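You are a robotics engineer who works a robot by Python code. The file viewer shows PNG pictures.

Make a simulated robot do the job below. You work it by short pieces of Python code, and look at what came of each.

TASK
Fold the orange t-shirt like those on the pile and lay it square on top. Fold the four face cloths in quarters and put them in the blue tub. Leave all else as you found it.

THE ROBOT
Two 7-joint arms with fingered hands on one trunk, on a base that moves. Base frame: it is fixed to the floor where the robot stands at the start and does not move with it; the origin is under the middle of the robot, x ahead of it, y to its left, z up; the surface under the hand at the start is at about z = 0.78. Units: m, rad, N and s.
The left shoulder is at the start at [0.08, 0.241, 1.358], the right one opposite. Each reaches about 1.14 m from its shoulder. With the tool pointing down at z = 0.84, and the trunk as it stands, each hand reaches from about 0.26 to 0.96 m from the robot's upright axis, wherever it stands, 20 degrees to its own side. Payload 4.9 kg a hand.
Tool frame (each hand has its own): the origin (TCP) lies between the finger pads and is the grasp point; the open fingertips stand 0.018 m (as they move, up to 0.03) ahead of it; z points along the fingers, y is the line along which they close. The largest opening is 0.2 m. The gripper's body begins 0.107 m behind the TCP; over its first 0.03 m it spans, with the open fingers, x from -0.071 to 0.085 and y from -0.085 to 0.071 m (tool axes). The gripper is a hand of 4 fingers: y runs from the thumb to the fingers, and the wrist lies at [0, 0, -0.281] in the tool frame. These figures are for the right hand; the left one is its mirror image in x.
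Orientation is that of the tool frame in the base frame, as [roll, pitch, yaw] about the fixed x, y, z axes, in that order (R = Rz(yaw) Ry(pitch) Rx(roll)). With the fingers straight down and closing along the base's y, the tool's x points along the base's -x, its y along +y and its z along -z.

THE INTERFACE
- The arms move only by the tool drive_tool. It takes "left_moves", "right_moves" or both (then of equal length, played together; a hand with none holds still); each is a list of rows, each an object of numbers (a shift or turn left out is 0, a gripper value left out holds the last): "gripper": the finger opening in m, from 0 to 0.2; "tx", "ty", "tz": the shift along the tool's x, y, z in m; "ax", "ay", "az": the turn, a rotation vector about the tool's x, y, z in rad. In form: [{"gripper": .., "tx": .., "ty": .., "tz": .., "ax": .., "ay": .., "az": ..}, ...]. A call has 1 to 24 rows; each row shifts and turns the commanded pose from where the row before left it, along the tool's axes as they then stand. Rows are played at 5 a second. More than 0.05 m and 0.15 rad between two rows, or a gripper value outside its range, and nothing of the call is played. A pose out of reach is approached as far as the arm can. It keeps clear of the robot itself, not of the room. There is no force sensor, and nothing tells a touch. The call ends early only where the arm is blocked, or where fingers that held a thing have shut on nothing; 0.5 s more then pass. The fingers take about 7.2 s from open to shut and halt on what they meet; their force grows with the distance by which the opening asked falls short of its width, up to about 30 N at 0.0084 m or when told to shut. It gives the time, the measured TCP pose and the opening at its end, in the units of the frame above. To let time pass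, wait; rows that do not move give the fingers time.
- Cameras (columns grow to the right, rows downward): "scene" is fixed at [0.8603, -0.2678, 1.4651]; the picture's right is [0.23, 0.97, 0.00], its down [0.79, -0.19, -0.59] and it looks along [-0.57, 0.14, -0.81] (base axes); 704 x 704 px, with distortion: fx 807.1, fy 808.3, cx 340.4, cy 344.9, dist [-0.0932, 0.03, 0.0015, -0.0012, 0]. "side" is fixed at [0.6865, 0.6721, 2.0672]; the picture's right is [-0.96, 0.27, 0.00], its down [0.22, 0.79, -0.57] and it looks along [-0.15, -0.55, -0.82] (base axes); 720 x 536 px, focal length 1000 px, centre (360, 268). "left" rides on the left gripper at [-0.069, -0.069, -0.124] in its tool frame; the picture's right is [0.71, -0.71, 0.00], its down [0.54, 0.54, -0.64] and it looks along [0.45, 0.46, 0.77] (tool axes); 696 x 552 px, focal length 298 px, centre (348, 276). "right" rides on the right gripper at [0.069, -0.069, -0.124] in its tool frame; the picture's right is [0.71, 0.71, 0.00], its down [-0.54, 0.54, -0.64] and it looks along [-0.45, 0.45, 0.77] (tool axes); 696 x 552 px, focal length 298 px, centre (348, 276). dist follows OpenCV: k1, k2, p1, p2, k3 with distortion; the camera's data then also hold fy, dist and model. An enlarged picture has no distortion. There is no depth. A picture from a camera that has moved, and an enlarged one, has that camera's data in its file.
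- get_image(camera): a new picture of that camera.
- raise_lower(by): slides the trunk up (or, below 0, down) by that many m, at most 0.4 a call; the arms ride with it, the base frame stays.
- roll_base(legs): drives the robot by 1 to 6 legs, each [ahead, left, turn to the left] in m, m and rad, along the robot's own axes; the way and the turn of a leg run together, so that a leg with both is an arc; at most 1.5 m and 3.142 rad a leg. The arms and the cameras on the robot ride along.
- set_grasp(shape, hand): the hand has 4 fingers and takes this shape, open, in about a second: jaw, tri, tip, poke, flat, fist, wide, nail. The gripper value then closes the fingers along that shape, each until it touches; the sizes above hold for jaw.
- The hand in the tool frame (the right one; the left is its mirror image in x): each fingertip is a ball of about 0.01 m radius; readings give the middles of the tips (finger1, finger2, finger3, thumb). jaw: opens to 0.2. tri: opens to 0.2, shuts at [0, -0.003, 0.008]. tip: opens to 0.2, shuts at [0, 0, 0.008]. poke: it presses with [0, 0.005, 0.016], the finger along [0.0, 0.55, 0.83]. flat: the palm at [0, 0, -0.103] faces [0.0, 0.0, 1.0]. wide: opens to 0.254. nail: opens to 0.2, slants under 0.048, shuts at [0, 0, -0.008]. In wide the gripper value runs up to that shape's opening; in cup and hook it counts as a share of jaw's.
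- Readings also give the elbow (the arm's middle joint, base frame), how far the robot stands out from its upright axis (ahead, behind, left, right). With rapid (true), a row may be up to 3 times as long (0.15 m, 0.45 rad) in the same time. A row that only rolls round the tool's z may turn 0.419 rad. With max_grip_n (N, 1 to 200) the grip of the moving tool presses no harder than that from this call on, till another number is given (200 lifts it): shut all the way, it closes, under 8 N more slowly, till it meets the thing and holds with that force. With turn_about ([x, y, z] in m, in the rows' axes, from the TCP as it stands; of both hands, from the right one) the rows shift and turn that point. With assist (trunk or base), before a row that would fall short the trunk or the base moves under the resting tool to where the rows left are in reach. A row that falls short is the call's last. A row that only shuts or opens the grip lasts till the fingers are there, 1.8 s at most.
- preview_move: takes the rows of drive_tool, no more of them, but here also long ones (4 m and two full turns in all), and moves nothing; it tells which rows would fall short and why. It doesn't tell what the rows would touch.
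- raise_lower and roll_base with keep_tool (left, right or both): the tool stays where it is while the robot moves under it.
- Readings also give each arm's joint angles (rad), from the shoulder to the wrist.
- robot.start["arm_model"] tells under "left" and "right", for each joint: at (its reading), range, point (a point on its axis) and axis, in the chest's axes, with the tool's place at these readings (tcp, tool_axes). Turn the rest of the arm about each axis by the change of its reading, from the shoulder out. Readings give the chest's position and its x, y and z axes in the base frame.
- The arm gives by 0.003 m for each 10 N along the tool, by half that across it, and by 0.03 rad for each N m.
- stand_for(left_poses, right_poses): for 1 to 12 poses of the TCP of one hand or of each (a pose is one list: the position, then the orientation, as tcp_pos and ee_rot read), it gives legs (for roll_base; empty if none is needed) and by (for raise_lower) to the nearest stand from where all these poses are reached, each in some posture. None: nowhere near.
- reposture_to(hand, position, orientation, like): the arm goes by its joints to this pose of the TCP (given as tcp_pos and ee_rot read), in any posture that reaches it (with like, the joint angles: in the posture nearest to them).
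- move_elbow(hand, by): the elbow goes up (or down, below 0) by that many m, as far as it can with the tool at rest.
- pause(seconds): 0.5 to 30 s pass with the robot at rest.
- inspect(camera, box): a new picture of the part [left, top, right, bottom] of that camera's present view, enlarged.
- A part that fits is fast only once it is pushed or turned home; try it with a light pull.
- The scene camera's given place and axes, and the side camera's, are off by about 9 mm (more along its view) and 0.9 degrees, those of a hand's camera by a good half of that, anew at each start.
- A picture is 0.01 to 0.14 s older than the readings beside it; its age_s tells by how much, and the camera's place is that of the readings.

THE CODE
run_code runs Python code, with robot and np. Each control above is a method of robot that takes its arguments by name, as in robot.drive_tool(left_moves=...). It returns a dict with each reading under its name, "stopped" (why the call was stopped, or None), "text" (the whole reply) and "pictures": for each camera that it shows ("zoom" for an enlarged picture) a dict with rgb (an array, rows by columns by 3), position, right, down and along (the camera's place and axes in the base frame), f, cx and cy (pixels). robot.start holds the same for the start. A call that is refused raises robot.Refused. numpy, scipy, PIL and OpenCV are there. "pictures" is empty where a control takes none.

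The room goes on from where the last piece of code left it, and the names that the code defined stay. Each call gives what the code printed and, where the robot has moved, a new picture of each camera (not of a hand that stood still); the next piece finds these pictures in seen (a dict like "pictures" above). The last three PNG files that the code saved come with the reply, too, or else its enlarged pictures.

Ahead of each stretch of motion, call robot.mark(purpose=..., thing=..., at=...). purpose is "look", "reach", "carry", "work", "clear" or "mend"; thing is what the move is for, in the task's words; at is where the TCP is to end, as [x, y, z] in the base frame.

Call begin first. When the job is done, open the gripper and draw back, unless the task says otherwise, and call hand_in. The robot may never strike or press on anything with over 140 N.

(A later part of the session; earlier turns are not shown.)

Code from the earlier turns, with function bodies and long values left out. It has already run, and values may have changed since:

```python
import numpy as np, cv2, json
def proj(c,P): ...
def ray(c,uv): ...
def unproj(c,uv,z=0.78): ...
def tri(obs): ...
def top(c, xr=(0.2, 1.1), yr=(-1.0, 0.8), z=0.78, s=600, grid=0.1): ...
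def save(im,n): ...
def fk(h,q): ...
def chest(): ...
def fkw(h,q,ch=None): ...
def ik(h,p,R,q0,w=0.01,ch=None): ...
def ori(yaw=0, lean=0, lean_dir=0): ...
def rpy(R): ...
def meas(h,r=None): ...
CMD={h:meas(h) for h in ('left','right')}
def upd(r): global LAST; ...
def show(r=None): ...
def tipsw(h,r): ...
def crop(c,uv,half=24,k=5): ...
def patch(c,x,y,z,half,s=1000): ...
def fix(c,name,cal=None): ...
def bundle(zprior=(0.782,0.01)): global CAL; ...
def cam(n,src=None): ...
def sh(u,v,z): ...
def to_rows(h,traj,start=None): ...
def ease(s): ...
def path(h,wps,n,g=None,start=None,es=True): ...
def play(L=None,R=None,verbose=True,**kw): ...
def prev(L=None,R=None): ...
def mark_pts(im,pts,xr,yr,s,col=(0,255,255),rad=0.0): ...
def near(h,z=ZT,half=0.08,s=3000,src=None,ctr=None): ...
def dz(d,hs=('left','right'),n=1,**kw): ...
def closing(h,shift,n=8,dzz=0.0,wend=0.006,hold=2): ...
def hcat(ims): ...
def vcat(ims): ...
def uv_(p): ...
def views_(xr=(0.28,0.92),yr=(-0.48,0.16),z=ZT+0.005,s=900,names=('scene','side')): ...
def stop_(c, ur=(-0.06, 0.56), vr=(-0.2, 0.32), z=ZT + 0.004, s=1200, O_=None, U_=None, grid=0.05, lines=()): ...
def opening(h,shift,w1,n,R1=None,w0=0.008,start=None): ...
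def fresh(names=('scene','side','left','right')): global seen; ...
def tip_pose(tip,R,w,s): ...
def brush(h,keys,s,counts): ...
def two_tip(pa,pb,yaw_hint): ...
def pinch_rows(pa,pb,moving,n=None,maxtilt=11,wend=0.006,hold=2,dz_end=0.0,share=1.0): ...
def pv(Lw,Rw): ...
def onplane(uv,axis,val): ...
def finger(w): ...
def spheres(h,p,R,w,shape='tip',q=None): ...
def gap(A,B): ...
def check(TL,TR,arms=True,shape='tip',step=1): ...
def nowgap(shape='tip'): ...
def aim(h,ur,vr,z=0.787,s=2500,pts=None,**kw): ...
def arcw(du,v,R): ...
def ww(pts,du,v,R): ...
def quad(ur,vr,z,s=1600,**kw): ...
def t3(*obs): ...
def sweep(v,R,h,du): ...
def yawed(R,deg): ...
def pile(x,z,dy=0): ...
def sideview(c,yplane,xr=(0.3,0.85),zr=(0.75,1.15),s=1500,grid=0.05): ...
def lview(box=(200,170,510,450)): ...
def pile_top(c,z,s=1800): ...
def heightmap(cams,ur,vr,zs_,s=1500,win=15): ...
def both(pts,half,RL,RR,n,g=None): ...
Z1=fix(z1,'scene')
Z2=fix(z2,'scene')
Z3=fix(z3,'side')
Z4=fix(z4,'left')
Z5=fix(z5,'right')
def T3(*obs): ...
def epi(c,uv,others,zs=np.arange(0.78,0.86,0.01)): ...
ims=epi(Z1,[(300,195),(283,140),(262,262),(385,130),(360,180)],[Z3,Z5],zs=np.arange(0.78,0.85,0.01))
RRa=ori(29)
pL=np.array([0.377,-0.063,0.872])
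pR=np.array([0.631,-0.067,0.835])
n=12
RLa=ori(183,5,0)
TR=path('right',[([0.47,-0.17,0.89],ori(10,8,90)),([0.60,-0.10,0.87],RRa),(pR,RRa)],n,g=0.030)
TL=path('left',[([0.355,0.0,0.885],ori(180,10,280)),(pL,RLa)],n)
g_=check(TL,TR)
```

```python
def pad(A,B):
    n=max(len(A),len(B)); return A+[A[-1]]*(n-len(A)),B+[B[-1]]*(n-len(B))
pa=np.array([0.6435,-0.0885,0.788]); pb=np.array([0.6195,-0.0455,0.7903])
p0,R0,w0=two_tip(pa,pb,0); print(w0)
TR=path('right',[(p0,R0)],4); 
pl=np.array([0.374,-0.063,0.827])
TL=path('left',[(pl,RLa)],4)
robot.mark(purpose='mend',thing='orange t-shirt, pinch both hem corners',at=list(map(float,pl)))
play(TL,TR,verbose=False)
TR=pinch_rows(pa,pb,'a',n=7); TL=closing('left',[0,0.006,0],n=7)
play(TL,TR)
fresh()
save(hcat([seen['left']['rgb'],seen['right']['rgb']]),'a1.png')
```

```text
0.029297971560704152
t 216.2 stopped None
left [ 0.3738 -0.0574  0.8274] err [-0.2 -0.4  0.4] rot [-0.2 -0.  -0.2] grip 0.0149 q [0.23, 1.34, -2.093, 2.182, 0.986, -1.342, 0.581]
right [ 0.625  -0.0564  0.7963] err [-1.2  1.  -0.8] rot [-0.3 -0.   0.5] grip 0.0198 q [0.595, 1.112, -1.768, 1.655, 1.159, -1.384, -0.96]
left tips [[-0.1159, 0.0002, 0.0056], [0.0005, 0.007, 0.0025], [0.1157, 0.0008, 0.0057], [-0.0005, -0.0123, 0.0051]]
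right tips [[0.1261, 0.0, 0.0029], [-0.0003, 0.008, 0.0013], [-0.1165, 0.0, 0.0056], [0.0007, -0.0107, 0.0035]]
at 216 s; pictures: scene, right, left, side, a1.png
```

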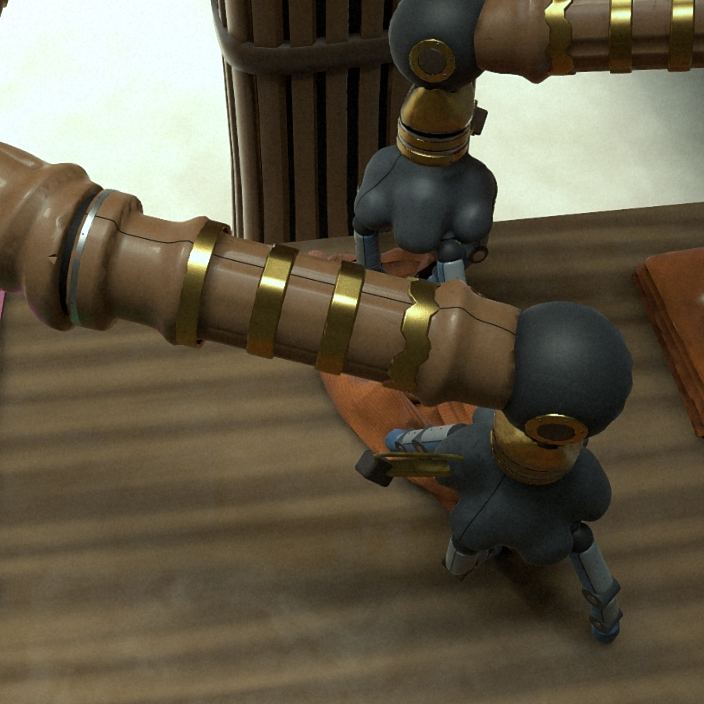

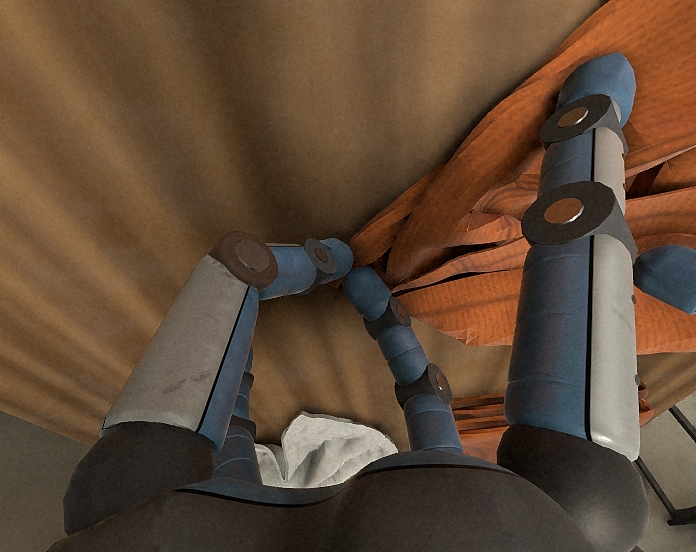

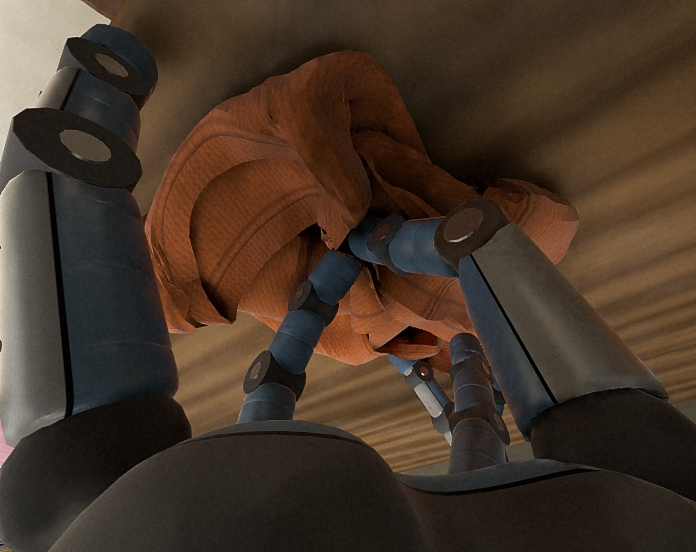

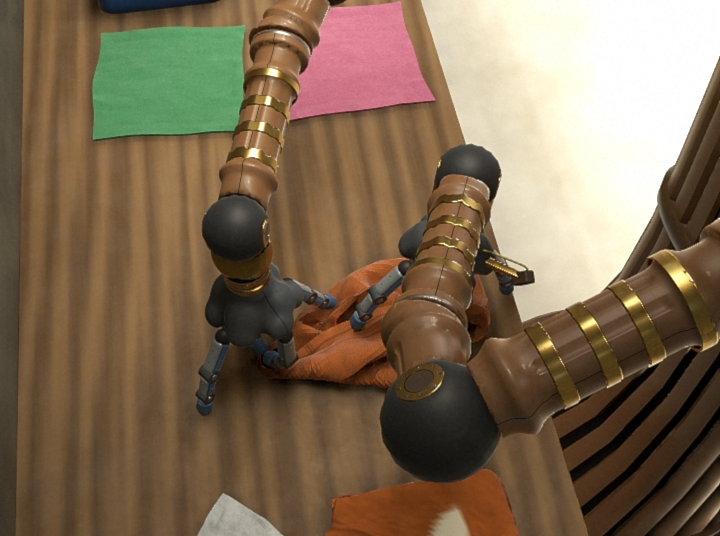

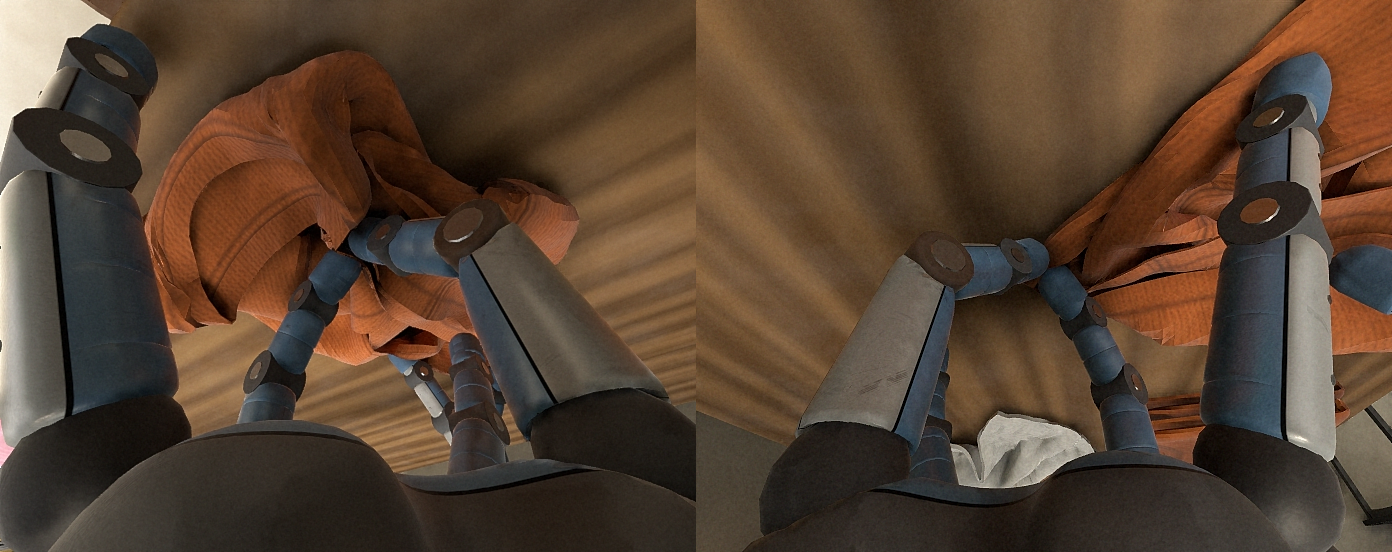

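```python
TL=path('left',[(CMD['left'][0]+[0.015,0.015,0.09],ori(175))],5)
TR=path('right',[(CMD['right'][0]+[0.0,-0.025,0.11],ori(25))],5)
check(TL,TR)
robot.mark(purpose='mend',thing='orange t-shirt, lift by the hem corners',at=list(map(float,TL[-1][0])))
play(TL,TR)
```

```text
gaps mm [40, 41, 42, 45, 47] q {'left': array([ 0.3047,  1.4807, -1.9406,  2.2438,  1.2635, -1.3447,  0.3335]), 'right': array([ 0.6313,  1.2426, -1.6797,  1.8242,  1.2259, -1.5506, -0.7928])}
t 217.6 stopped None
left [ 0.3893 -0.0419  0.9176] err [0.3 0.1 0.6] rot [-0.2 -0.2  0.1] grip 0.0149 q [0.309, 1.485, -1.944, 2.253, 1.255, -1.339, 0.344]
right [ 0.6259 -0.0811  0.907 ] err [-0.3  1.3 -0.1] rot [-0.1  0.2  0.6] grip 0.0198 q [0.625, 1.244, -1.681, 1.824, 1.227, -1.553, -0.796]
left tips [[-0.115, -0.0003, 0.0061], [0.0, 0.0061, 0.0019], [0.1162, 0.0001, 0.0069], [-0.0005, -0.0123, 0.0051]]
right tips [[0.1261, 0.0, 0.0029], [-0.0003, 0.008, 0.0013], [-0.1165, 0.0, 0.0056], [0.0007, -0.0107, 0.0035]]
at 218 s; pictures: scene, right, left, side
```

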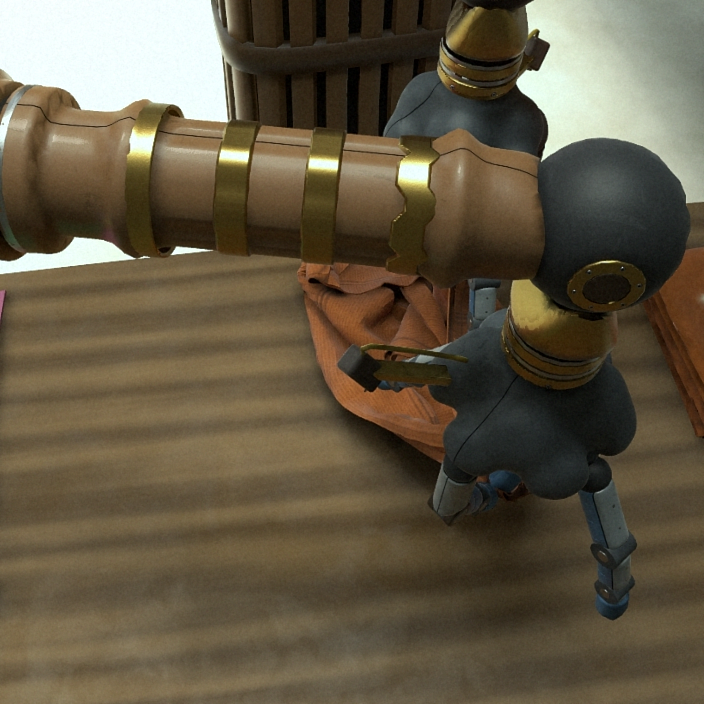

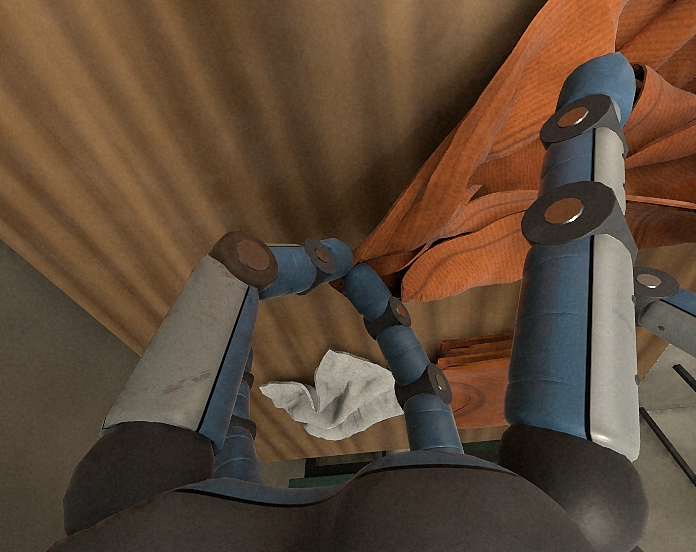

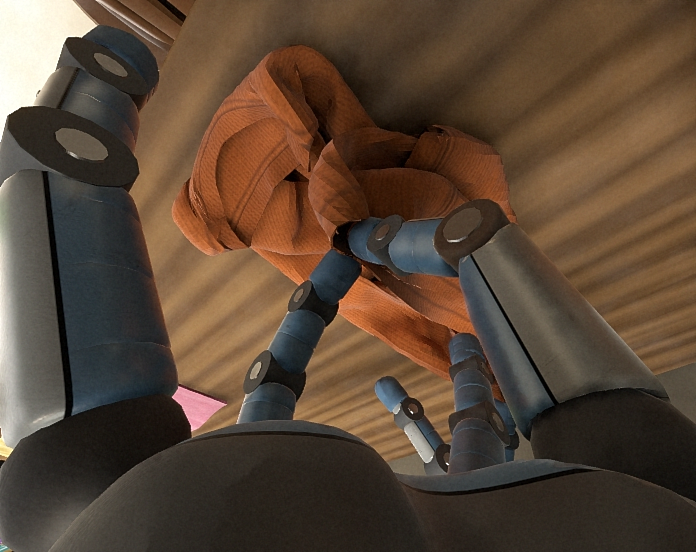

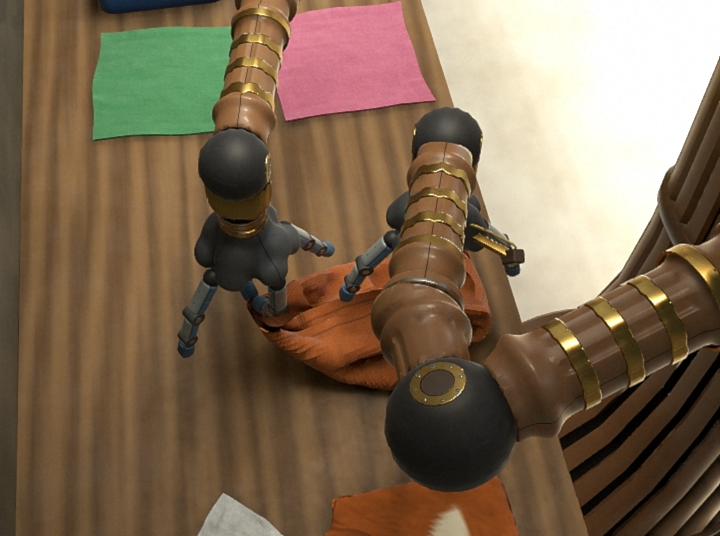

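```python
n=18
TL=path('left',[([0.44,-0.005,1.07],ori(138)),([0.43,-0.01,1.24],ori(102)),([0.37,-0.015,1.335],ori(90,5,0))],n)
TR=path('right',[([0.60,-0.21,1.07],ori(10)),([0.48,-0.283,1.24],ori(0)),([0.37,-0.298,1.335],ori(0,5,0))],n)
print([round(float(np.linalg.norm(a[0]-b[0])),3) for a,b in zip(TL,TR)])
check(TL,TR); r=prev(TL,TR)
```

```text
[0.238, 0.236, 0.236, 0.238, 0.243, 0.251, 0.26, 0.267, 0.272, 0.274, 0.277, 0.278, 0.279, 0.281, 0.282, 0.283, 0.283, 0.283]
gaps mm [47, 42, 40, 42, 47, 55, 62, 68, 71, 73, 74, 74, 72, 72, 71, 70, 68, 66] q {'left': array([ 0.4232,  1.9632, -1.0764,  2.2419,  2.1019, -1.7098, -1.1992]), 'right': array([ 1.3017,  1.6916, -0.7862,  2.4449,  2.1996, -1.9133, -0.2701])}
every row is in reach
left fingertips at the last pose, as now bent (base frame): [[0.37, 0.101, 1.329], [0.364, -0.014, 1.333], [0.37, -0.13, 1.329], [0.382, -0.014, 1.332]]
right fingertips at the last pose, as now bent (base frame): [[0.246, -0.298, 1.321], [0.371, -0.289, 1.334], [0.488, -0.296, 1.339], [0.372, -0.308, 1.331]]
at 218 s; pictures: scene, side
```

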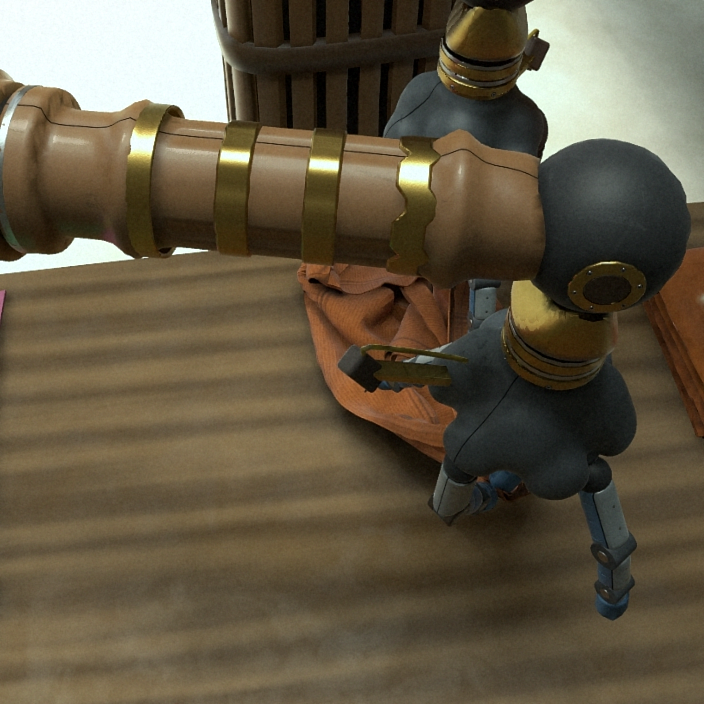

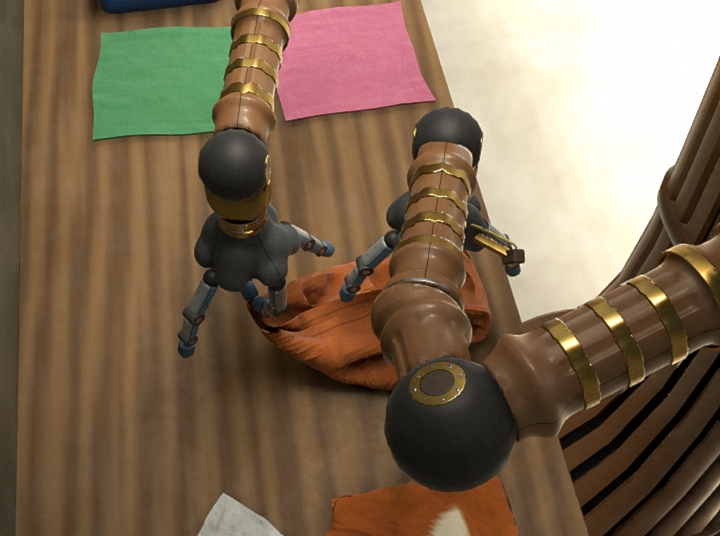

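```python
n=20
TL=path('left',[([0.44,-0.01,1.07],ori(138)),([0.43,-0.018,1.24],ori(102)),([0.37,-0.022,1.335],ori(90,5,0))],n)
TR=path('right',[([0.60,-0.205,1.07],ori(10)),([0.48,-0.278,1.24],ori(0)),([0.37,-0.292,1.335],ori(0,5,0))],n)
robot.mark(purpose='mend',thing='orange t-shirt, hang it out by the hem',at=[0.37,-0.022,1.335])
play(TL,TR)
```

```text
t 223.1 stopped None
left [ 0.3695 -0.0208  1.336 ] err [-0.5  1.2  1. ] rot [-0.3  0.1  0.2] grip 0.0149 q [0.426, 1.981, -1.082, 2.241, 2.108, -1.688, -1.201]
right [ 0.3709 -0.2899  1.3356] err [0.9 2.1 0.6] rot [-0.2  0.1  0.2] grip 0.0198 q [1.395, 1.833, -0.843, 2.449, 2.225, -1.758, -0.354]
left tips [[-0.115, -0.0003, 0.0061], [0.0011, 0.0059, 0.002], [0.1162, 0.0001, 0.0069], [-0.0005, -0.0123, 0.0051]]
right tips [[0.1261, -0.0006, 0.0017], [-0.0003, 0.008, 0.0013], [-0.1165, 0.0, 0.0056], [0.0007, -0.0107, 0.0035]]
at 223 s; pictures: scene, right, left, side
```

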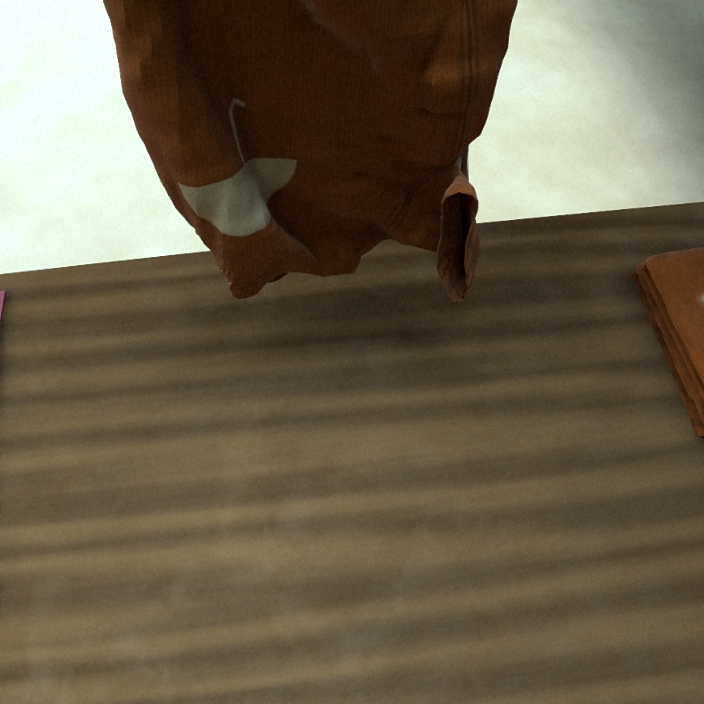

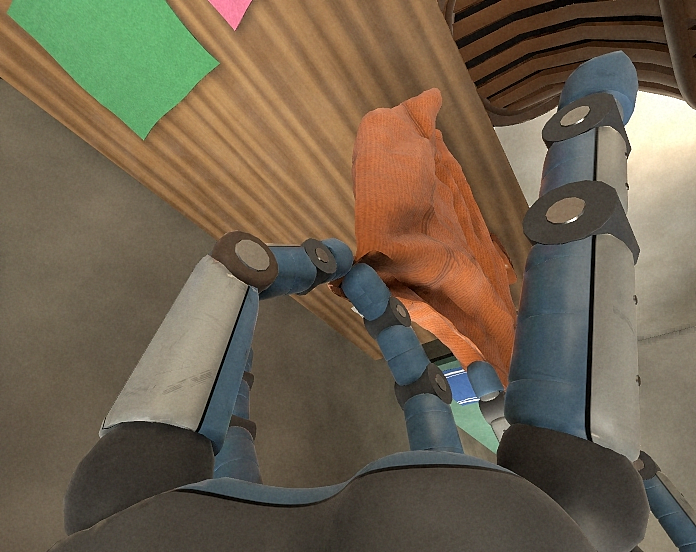

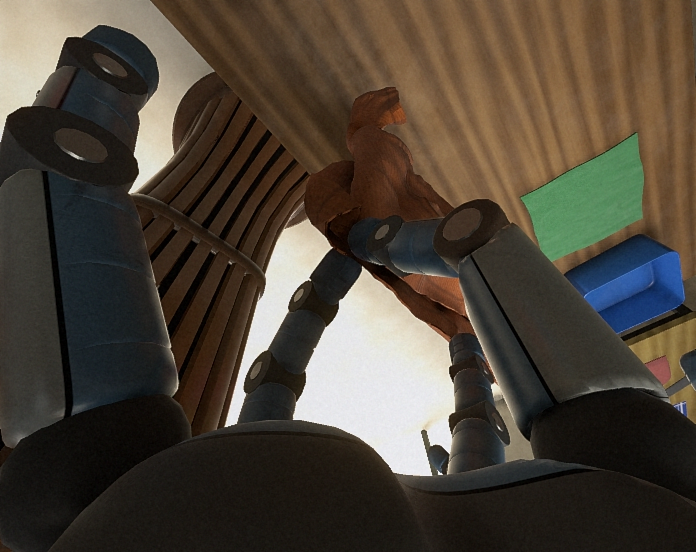

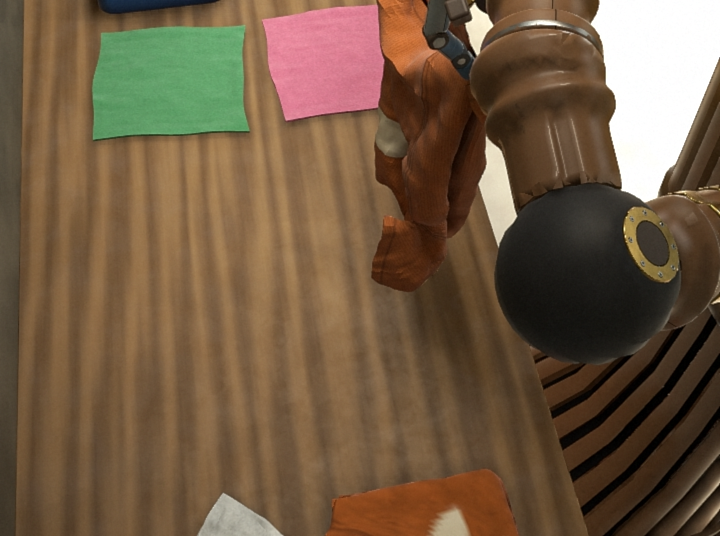

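```python
z1=robot.inspect(camera='scene',box=[90,0,530,330])['pictures']['zoom']
z3=robot.inspect(camera='side',box=[300,0,560,310])['pictures']['zoom']
z4=robot.inspect(camera='left',box=[500,120,696,440])['pictures']['zoom']
z5=robot.inspect(camera='right',box=[300,70,560,410])['pictures']['zoom']
z6=robot.inspect(camera='left',box=[280,70,500,360])['pictures']['zoom']
def bright(im,g=0.6): return (255*(im/255.)**g).astype(np.uint8)
save(hcat([bright(z1['rgb']),bright(z3['rgb'],0.75)]),'a1.png'); save(bright(z4['rgb'],0.8),'a2.png'); save(hcat([z5['rgb'],bright(z6['rgb'],0.7)]),'a3.png')
TUBV1=fix(z4,'left'); HIGH=dict(seen)
print(z1['rgb'].shape,z3['rgb'].shape,z4['rgb'].shape,z5['rgb'].shape)
```

```text
(704, 704, 3) (536, 720, 3) (552, 696, 3) (552, 696, 3)
at 225 s; pictures: a1.png, a2.png, a3.png
```

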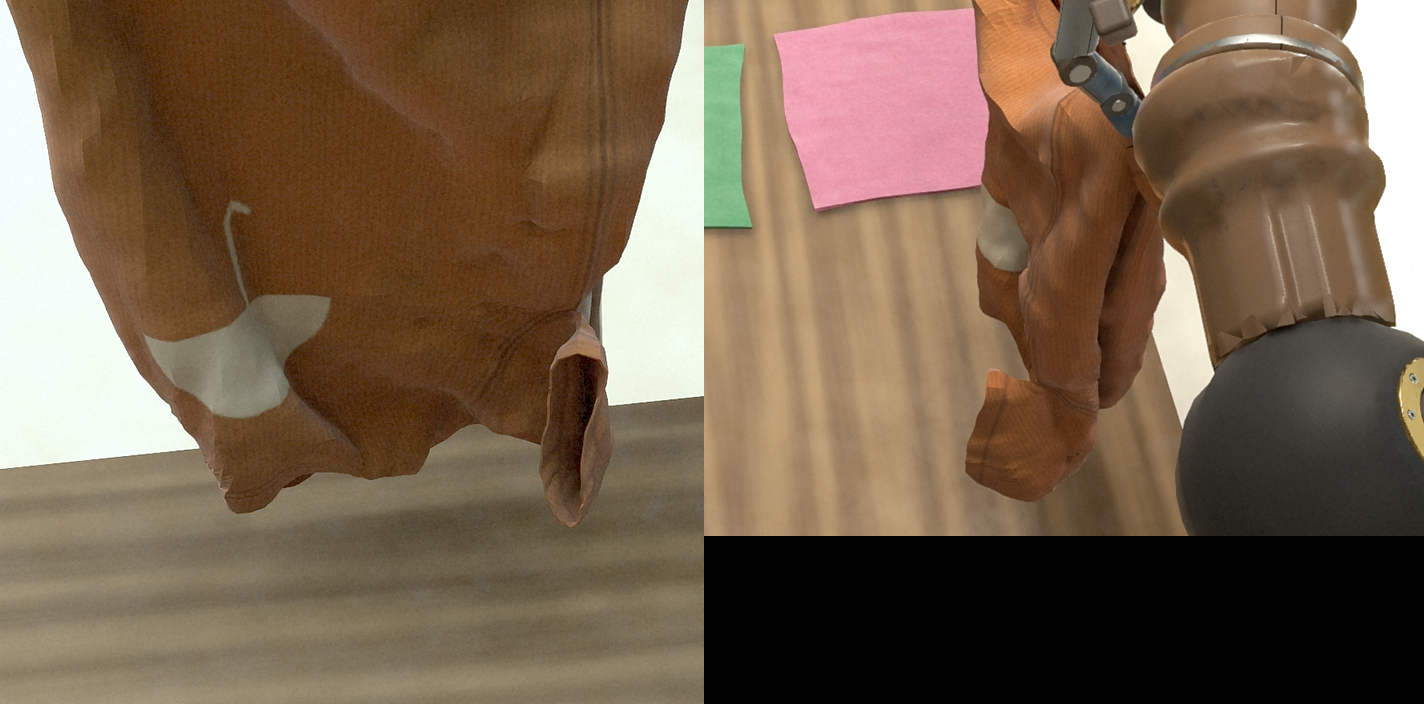

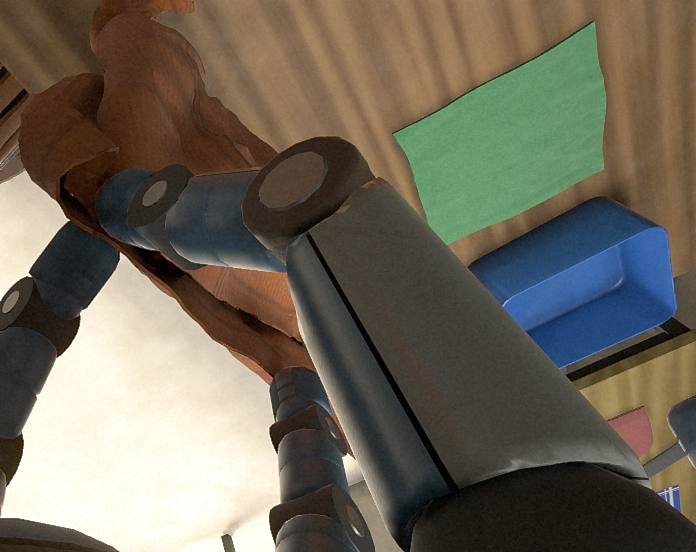

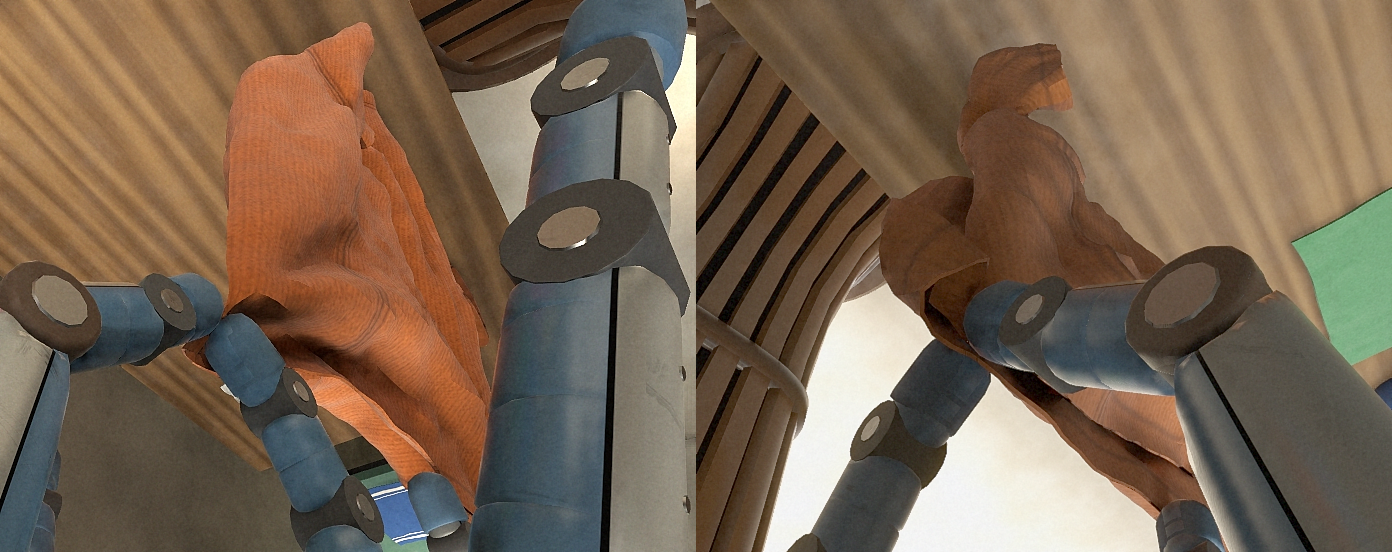

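```python
Z1=fix(z1,'scene');Z3=fix(z3,'side');Z5=fix(z5,'right');Z6=fix(z6,'left')
print('sleeve low tip');T3((Z1,(571,525)),(Z3,(266,470)))
print('sleeve upper tip');T3((Z1,(580,340)),(Z3,(285,370)))
print('print');T3((Z1,(328,297)),(Z3,(325,262)))
print('collar');T3((Z1,(240,512)),(Z3,(280,305)))
ims=epi(Z1,[(571,525),(240,512),(415,474),(475,425),(228,490)],[Z3,Z5,Z6],zs=np.arange(0.79,0.92,0.02))
for i,im in enumerate(ims): save(bright(im,0.8),'a%d.png'%(i+1))
```

```text
sleeve low tip
[ 0.4611 -0.0659  0.9282] [array([-1.6, -2.1]), array([-1.2,  1.4])]
sleeve upper tip
[ 0.4461 -0.0706  1.049 ] [array([0.7, 0.9]), array([ 0.5, -0.6])]
print
[ 0.3809 -0.176   1.0371] [array([6. , 7.4]), array([ 2.9, -5.3])]
collar
[ 0.3983 -0.2377  0.9122] [array([0.5, 0.6]), array([ 0.3, -0.5])]
at 225 s; pictures: a1.png, a2.png, a3.png
```

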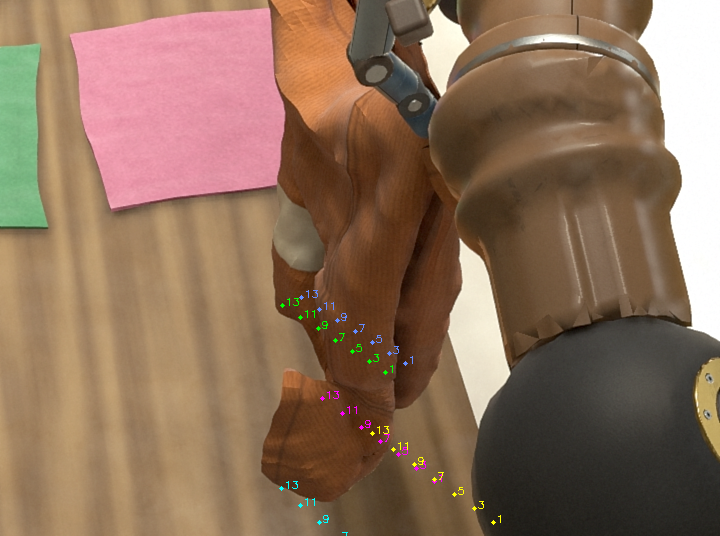

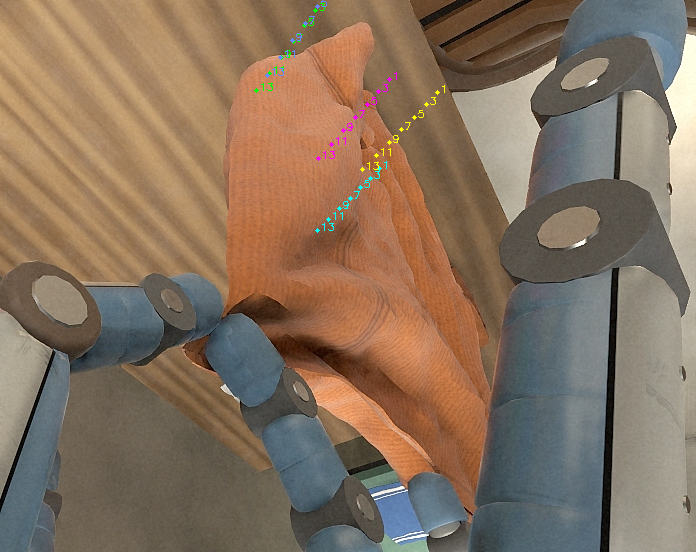

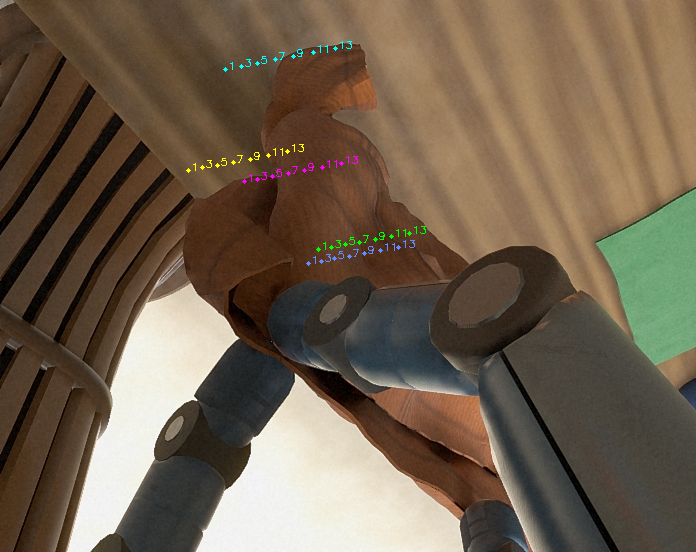

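```python
def pair(wps,n,**kw):
    L=[([x,-0.022+dy,z],ori(90,l,0)) for x,dy,z,l in wps]; R=[([x,-0.292+dy,z],ori(0,l,0)) for x,dy,z,l in wps]
    return path('left',L,n,**kw),path('right',R,n,**kw)
TL,TR=pair([(0.385,0.075,1.27,0),(0.405,0.095,1.20,0),(0.43,0.03,1.145,0),(0.48,-0.05,1.09,0)],18)
check(TL,TR,step=3); r=prev(TL,TR)
if 'every row' in r['text']:
    robot.mark(purpose='mend',thing='orange t-shirt, lay it out on the table',at=[0.48,-0.072,1.09])
    play(TL,TR)
```

```text
gaps mm [54, 54, 54, 54, 54, 54, 54] q {'left': array([ 0.315 ,  1.613 , -1.5696,  2.077 ,  1.6086, -1.5521, -1.3798]), 'right': array([ 1.3442,  1.658 , -1.5827,  2.3399,  1.6258, -1.5009, -0.5775])}
every row is in reach
left fingertips at the last pose, as now bent (base frame): [[0.479, 0.043, 1.084], [0.473, -0.073, 1.089], [0.48, -0.188, 1.084], [0.491, -0.072, 1.086]]
right fingertips at the last pose, as now bent (base frame): [[0.355, -0.342, 1.088], [0.481, -0.333, 1.089], [0.597, -0.34, 1.084], [0.481, -0.352, 1.086]]
t 229.6 stopped None
left [ 0.4785 -0.0718  1.0908] err [-1.5  0.2  0.8] rot [-0.2  0.1  0.2] grip 0.0149 q [0.323, 1.618, -1.567, 2.091, 1.613, -1.546, -1.37]
right [ 0.4817 -0.3408  1.0904] err [1.7 1.2 0.4] rot [-0.3  0.1  0.1] grip 0.0198 q [1.335, 1.681, -1.59, 2.344, 1.634, -1.485, -0.567]
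left tips [[-0.115, -0.0003, 0.0061], [0.0011, 0.0059, 0.002], [0.1162, 0.0001, 0.0069], [-0.0005, -0.0123, 0.0051]]
right tips [[0.127, -0.0003, 0.0016], [-0.0003, 0.008, 0.0013], [-0.1165, 0.0, 0.0056], [0.0007, -0.0107, 0.0035]]
at 230 s; pictures: scene, right, left, side
```

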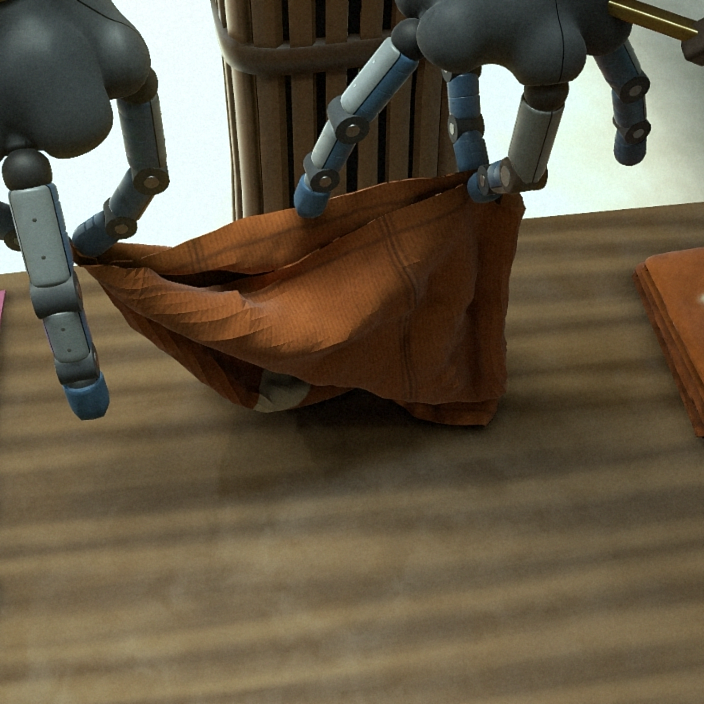

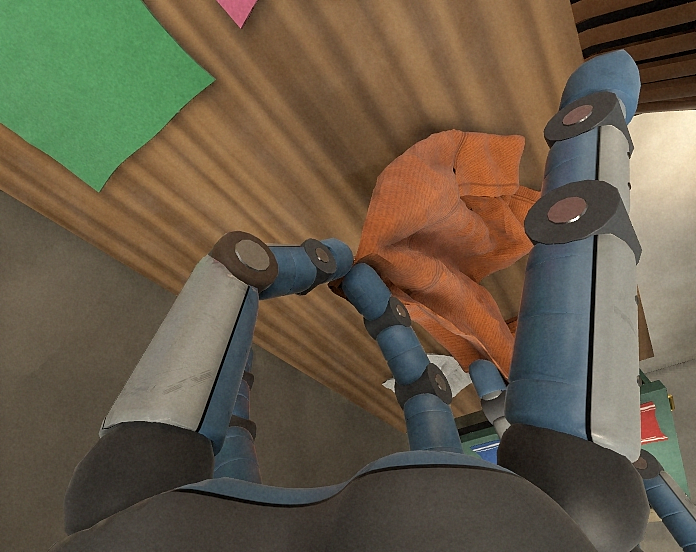

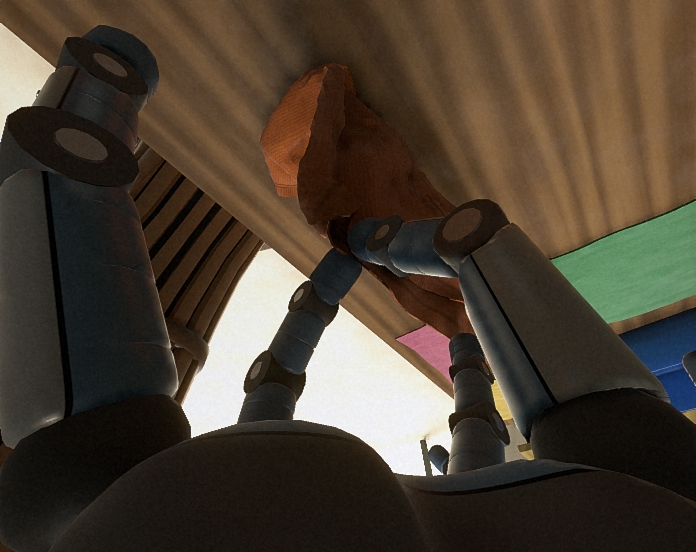

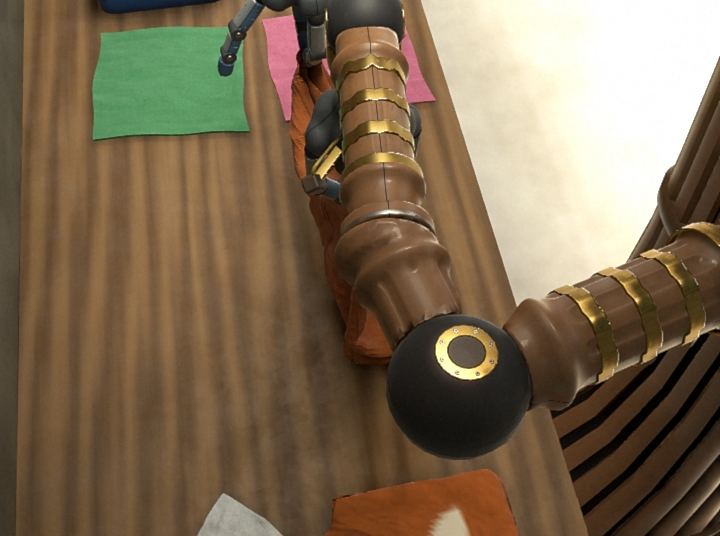

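```python
TL,TR=pair([(0.60,-0.06,0.98,3),(0.72,-0.06,0.885,8),(0.80,-0.06,0.835,10)],14)
check(TL,TR,step=3); r=prev(TL,TR)
if 'every row' in r['text']:
    robot.mark(purpose='mend',thing='orange t-shirt, lay it out on the table',at=[0.80,-0.082,0.835])
    play(TL,TR)
```

```text
gaps mm [54, 54, 54, 54, 54, 54] q {'left': array([ 0.0711,  1.3379, -1.8089,  1.0592,  1.3137, -1.1671, -2.0525]), 'right': array([ 0.8325,  1.3294, -1.8285,  1.3515,  1.2768, -1.1278, -0.9537])}
every row is in reach
left fingertips at the last pose, as now bent (base frame): [[0.8, 0.033, 0.83], [0.794, -0.083, 0.833], [0.801, -0.198, 0.829], [0.812, -0.082, 0.833]]
right fingertips at the last pose, as now bent (base frame): [[0.676, -0.351, 0.811], [0.801, -0.342, 0.834], [0.916, -0.349, 0.849], [0.801, -0.361, 0.831]]
t 237.3 stopped None
left [ 0.7996 -0.0825  0.8365] err [-0.4 -0.5  1.5] rot [-0.2  0.2  0.3] grip 0.0149 q [0.082, 1.33, -1.792, 1.075, 1.297, -1.176, -2.044]
right [ 0.8006 -0.3499  0.835 ] err [0.6 2.1 0. ] rot [-0.3  0.1  0.3] grip 0.0198 q [0.834, 1.319, -1.817, 1.361, 1.255, -1.141, -0.949]
left tips [[-0.115, -0.0003, 0.0061], [0.0011, 0.0059, 0.002], [0.1162, 0.0001, 0.0069], [-0.0005, -0.0123, 0.0051]]
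right tips [[0.127, -0.0003, 0.0016], [-0.0003, 0.008, 0.0013], [-0.1165, 0.0, 0.0056], [0.0007, -0.0107, 0.0035]]
at 237 s; pictures: scene, right, left, side
```

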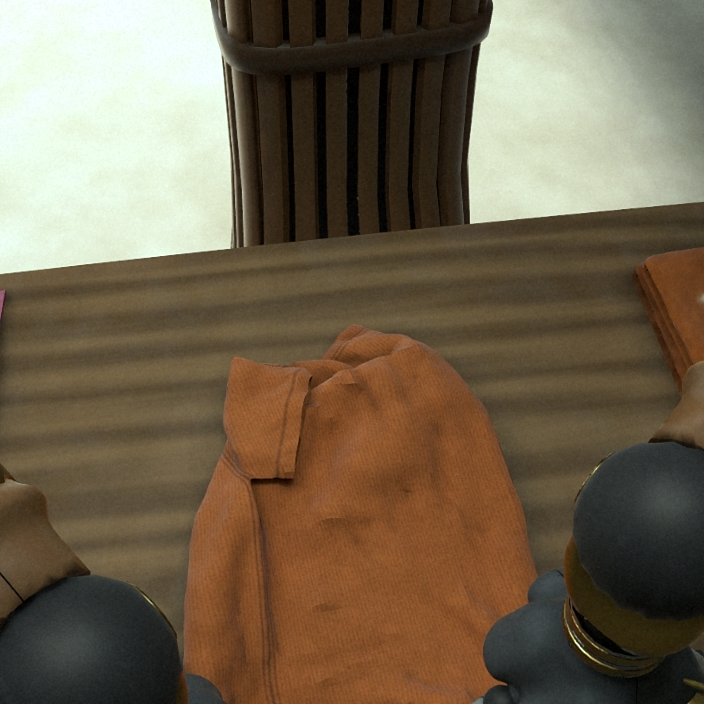

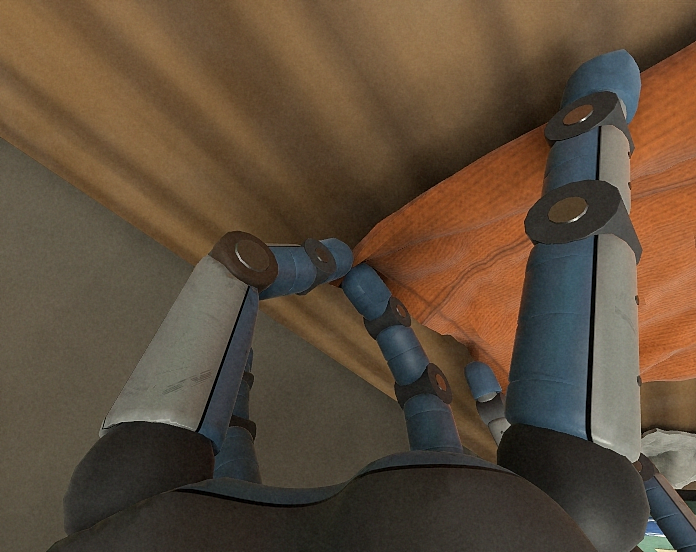

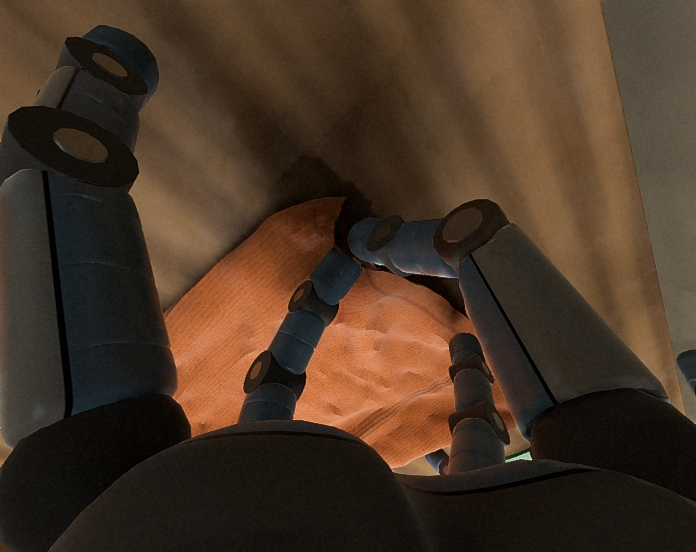

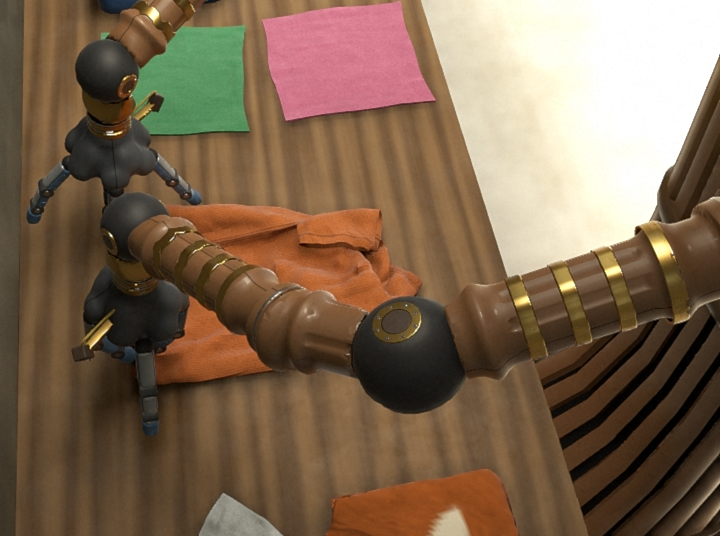

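```python
z1=robot.inspect(camera='scene',box=[200,300,500,520])['pictures']['zoom']
z3=robot.inspect(camera='side',box=[270,185,450,320])['pictures']['zoom']
save(hcat([top(cam('scene'),(0.3,0.9),(-0.45,0.1),0.79,1200,0.05),top(cam('side'),(0.3,0.9),(-0.45,0.1),0.79,1200,0.05)]),'a1.png')
save(bright(z1['rgb'],0.85),'a2.png'); save(z3['rgb'],'a3.png')
```

```text
at 237 s; pictures: a1.png, a2.png, a3.png
```

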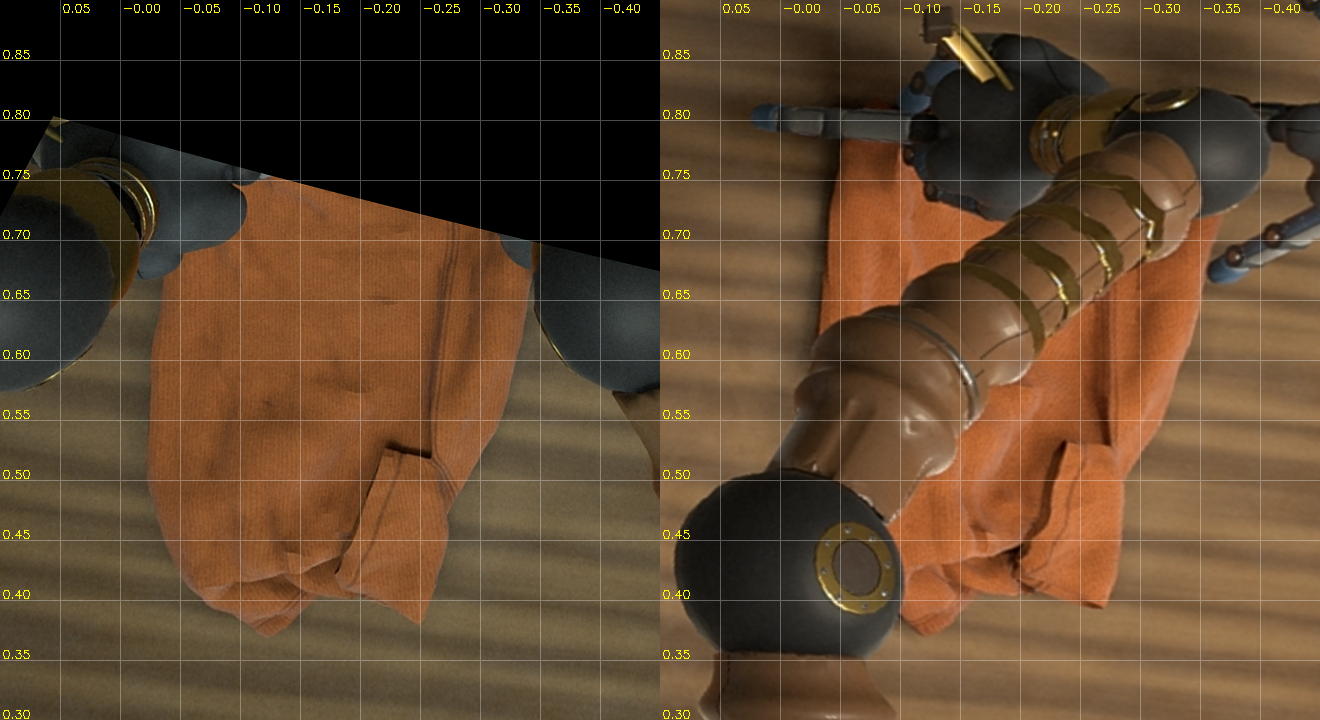

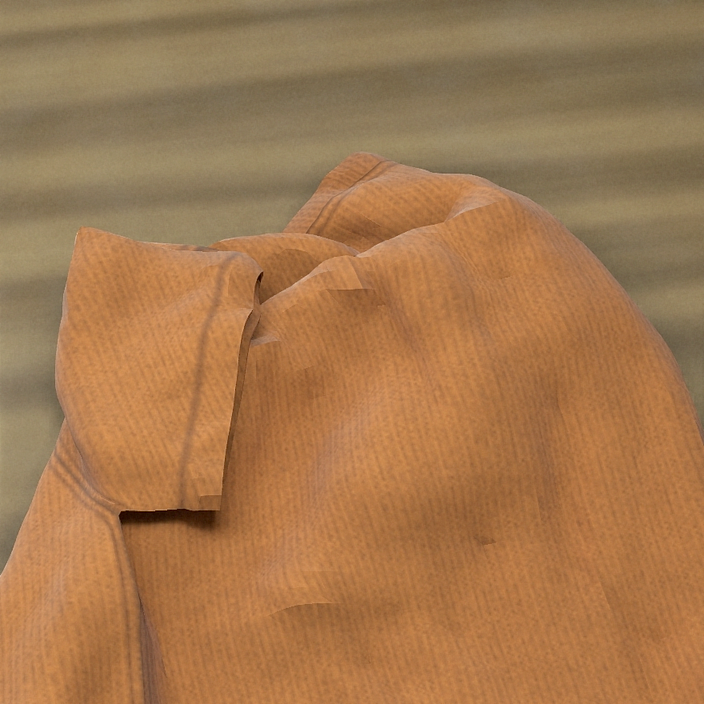

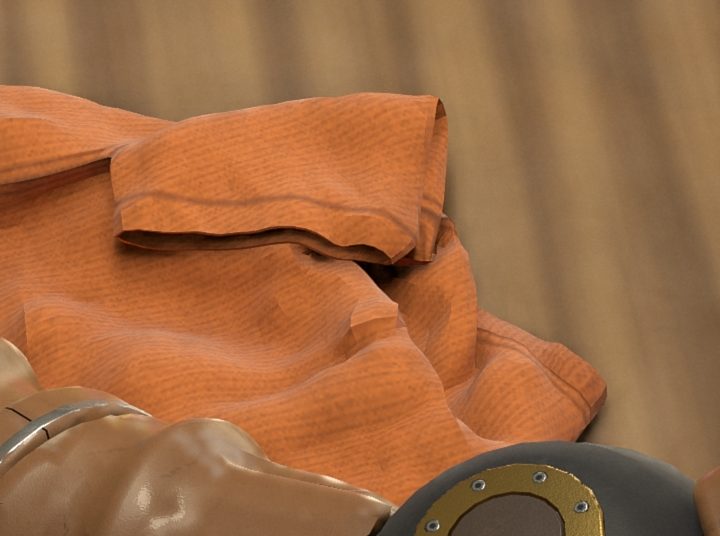

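```python
Z1=fix(z1,'scene');Z3=fix(z3,'side')
print('R sleeve top tip'); T3((Z1,(261,274)),(Z3,(396,263)))
print('R fold corner'); T3((Z1,(80,229)),(Z3,(438,98)))
print('R cuff low tip'); T3((Z1,(221,510)),(Z3,(117,236)))
print('underarm'); T3((Z1,(121,513)),(Z3,(111,158)))
print('L tip'); T3((Z1,(356,153)),(Z3,(607,392)))
print('body crest'); T3((Z1,(357,258)),(Z3,(399,306)))
print('L cuff end'); T3((Z1,(285,232)),(Z3,(480,310)))
save(top(Z1,(0.34,0.54),(-0.3,-0.02),0.80,3200,0.02),'a1.png')
save(top(Z3,(0.34,0.54),(-0.3,-0.02),0.80,3200,0.02),'a2.png')
```

```text
R sleeve top tip
[ 0.4354 -0.1821  0.8097] [array([-0.1, -0.2]), array([-0.1,  0.2])]
R fold corner
[ 0.3988 -0.2511  0.8147] [array([0.2, 0.2]), array([ 0.2, -0.3])]
R cuff low tip
[ 0.5363 -0.2215  0.8107] [array([-1. , -1.4]), array([-1.2,  1.2])]
underarm
[ 0.5294 -0.2585  0.8114] [array([0., 0.]), array([0., 0.])]
L tip
[ 0.3669 -0.1217  0.7832] [array([2. , 2.6]), array([ 2.5, -3. ])]
body crest
[ 0.4468 -0.1465  0.8305] [array([-5.1, -6.9]), array([-6.1,  6.9])]
L cuff end
[ 0.406  -0.1647  0.792 ] [array([0.6, 0.8]), array([ 0.8, -0.9])]
at 237 s; pictures: a1.png, a2.png
```

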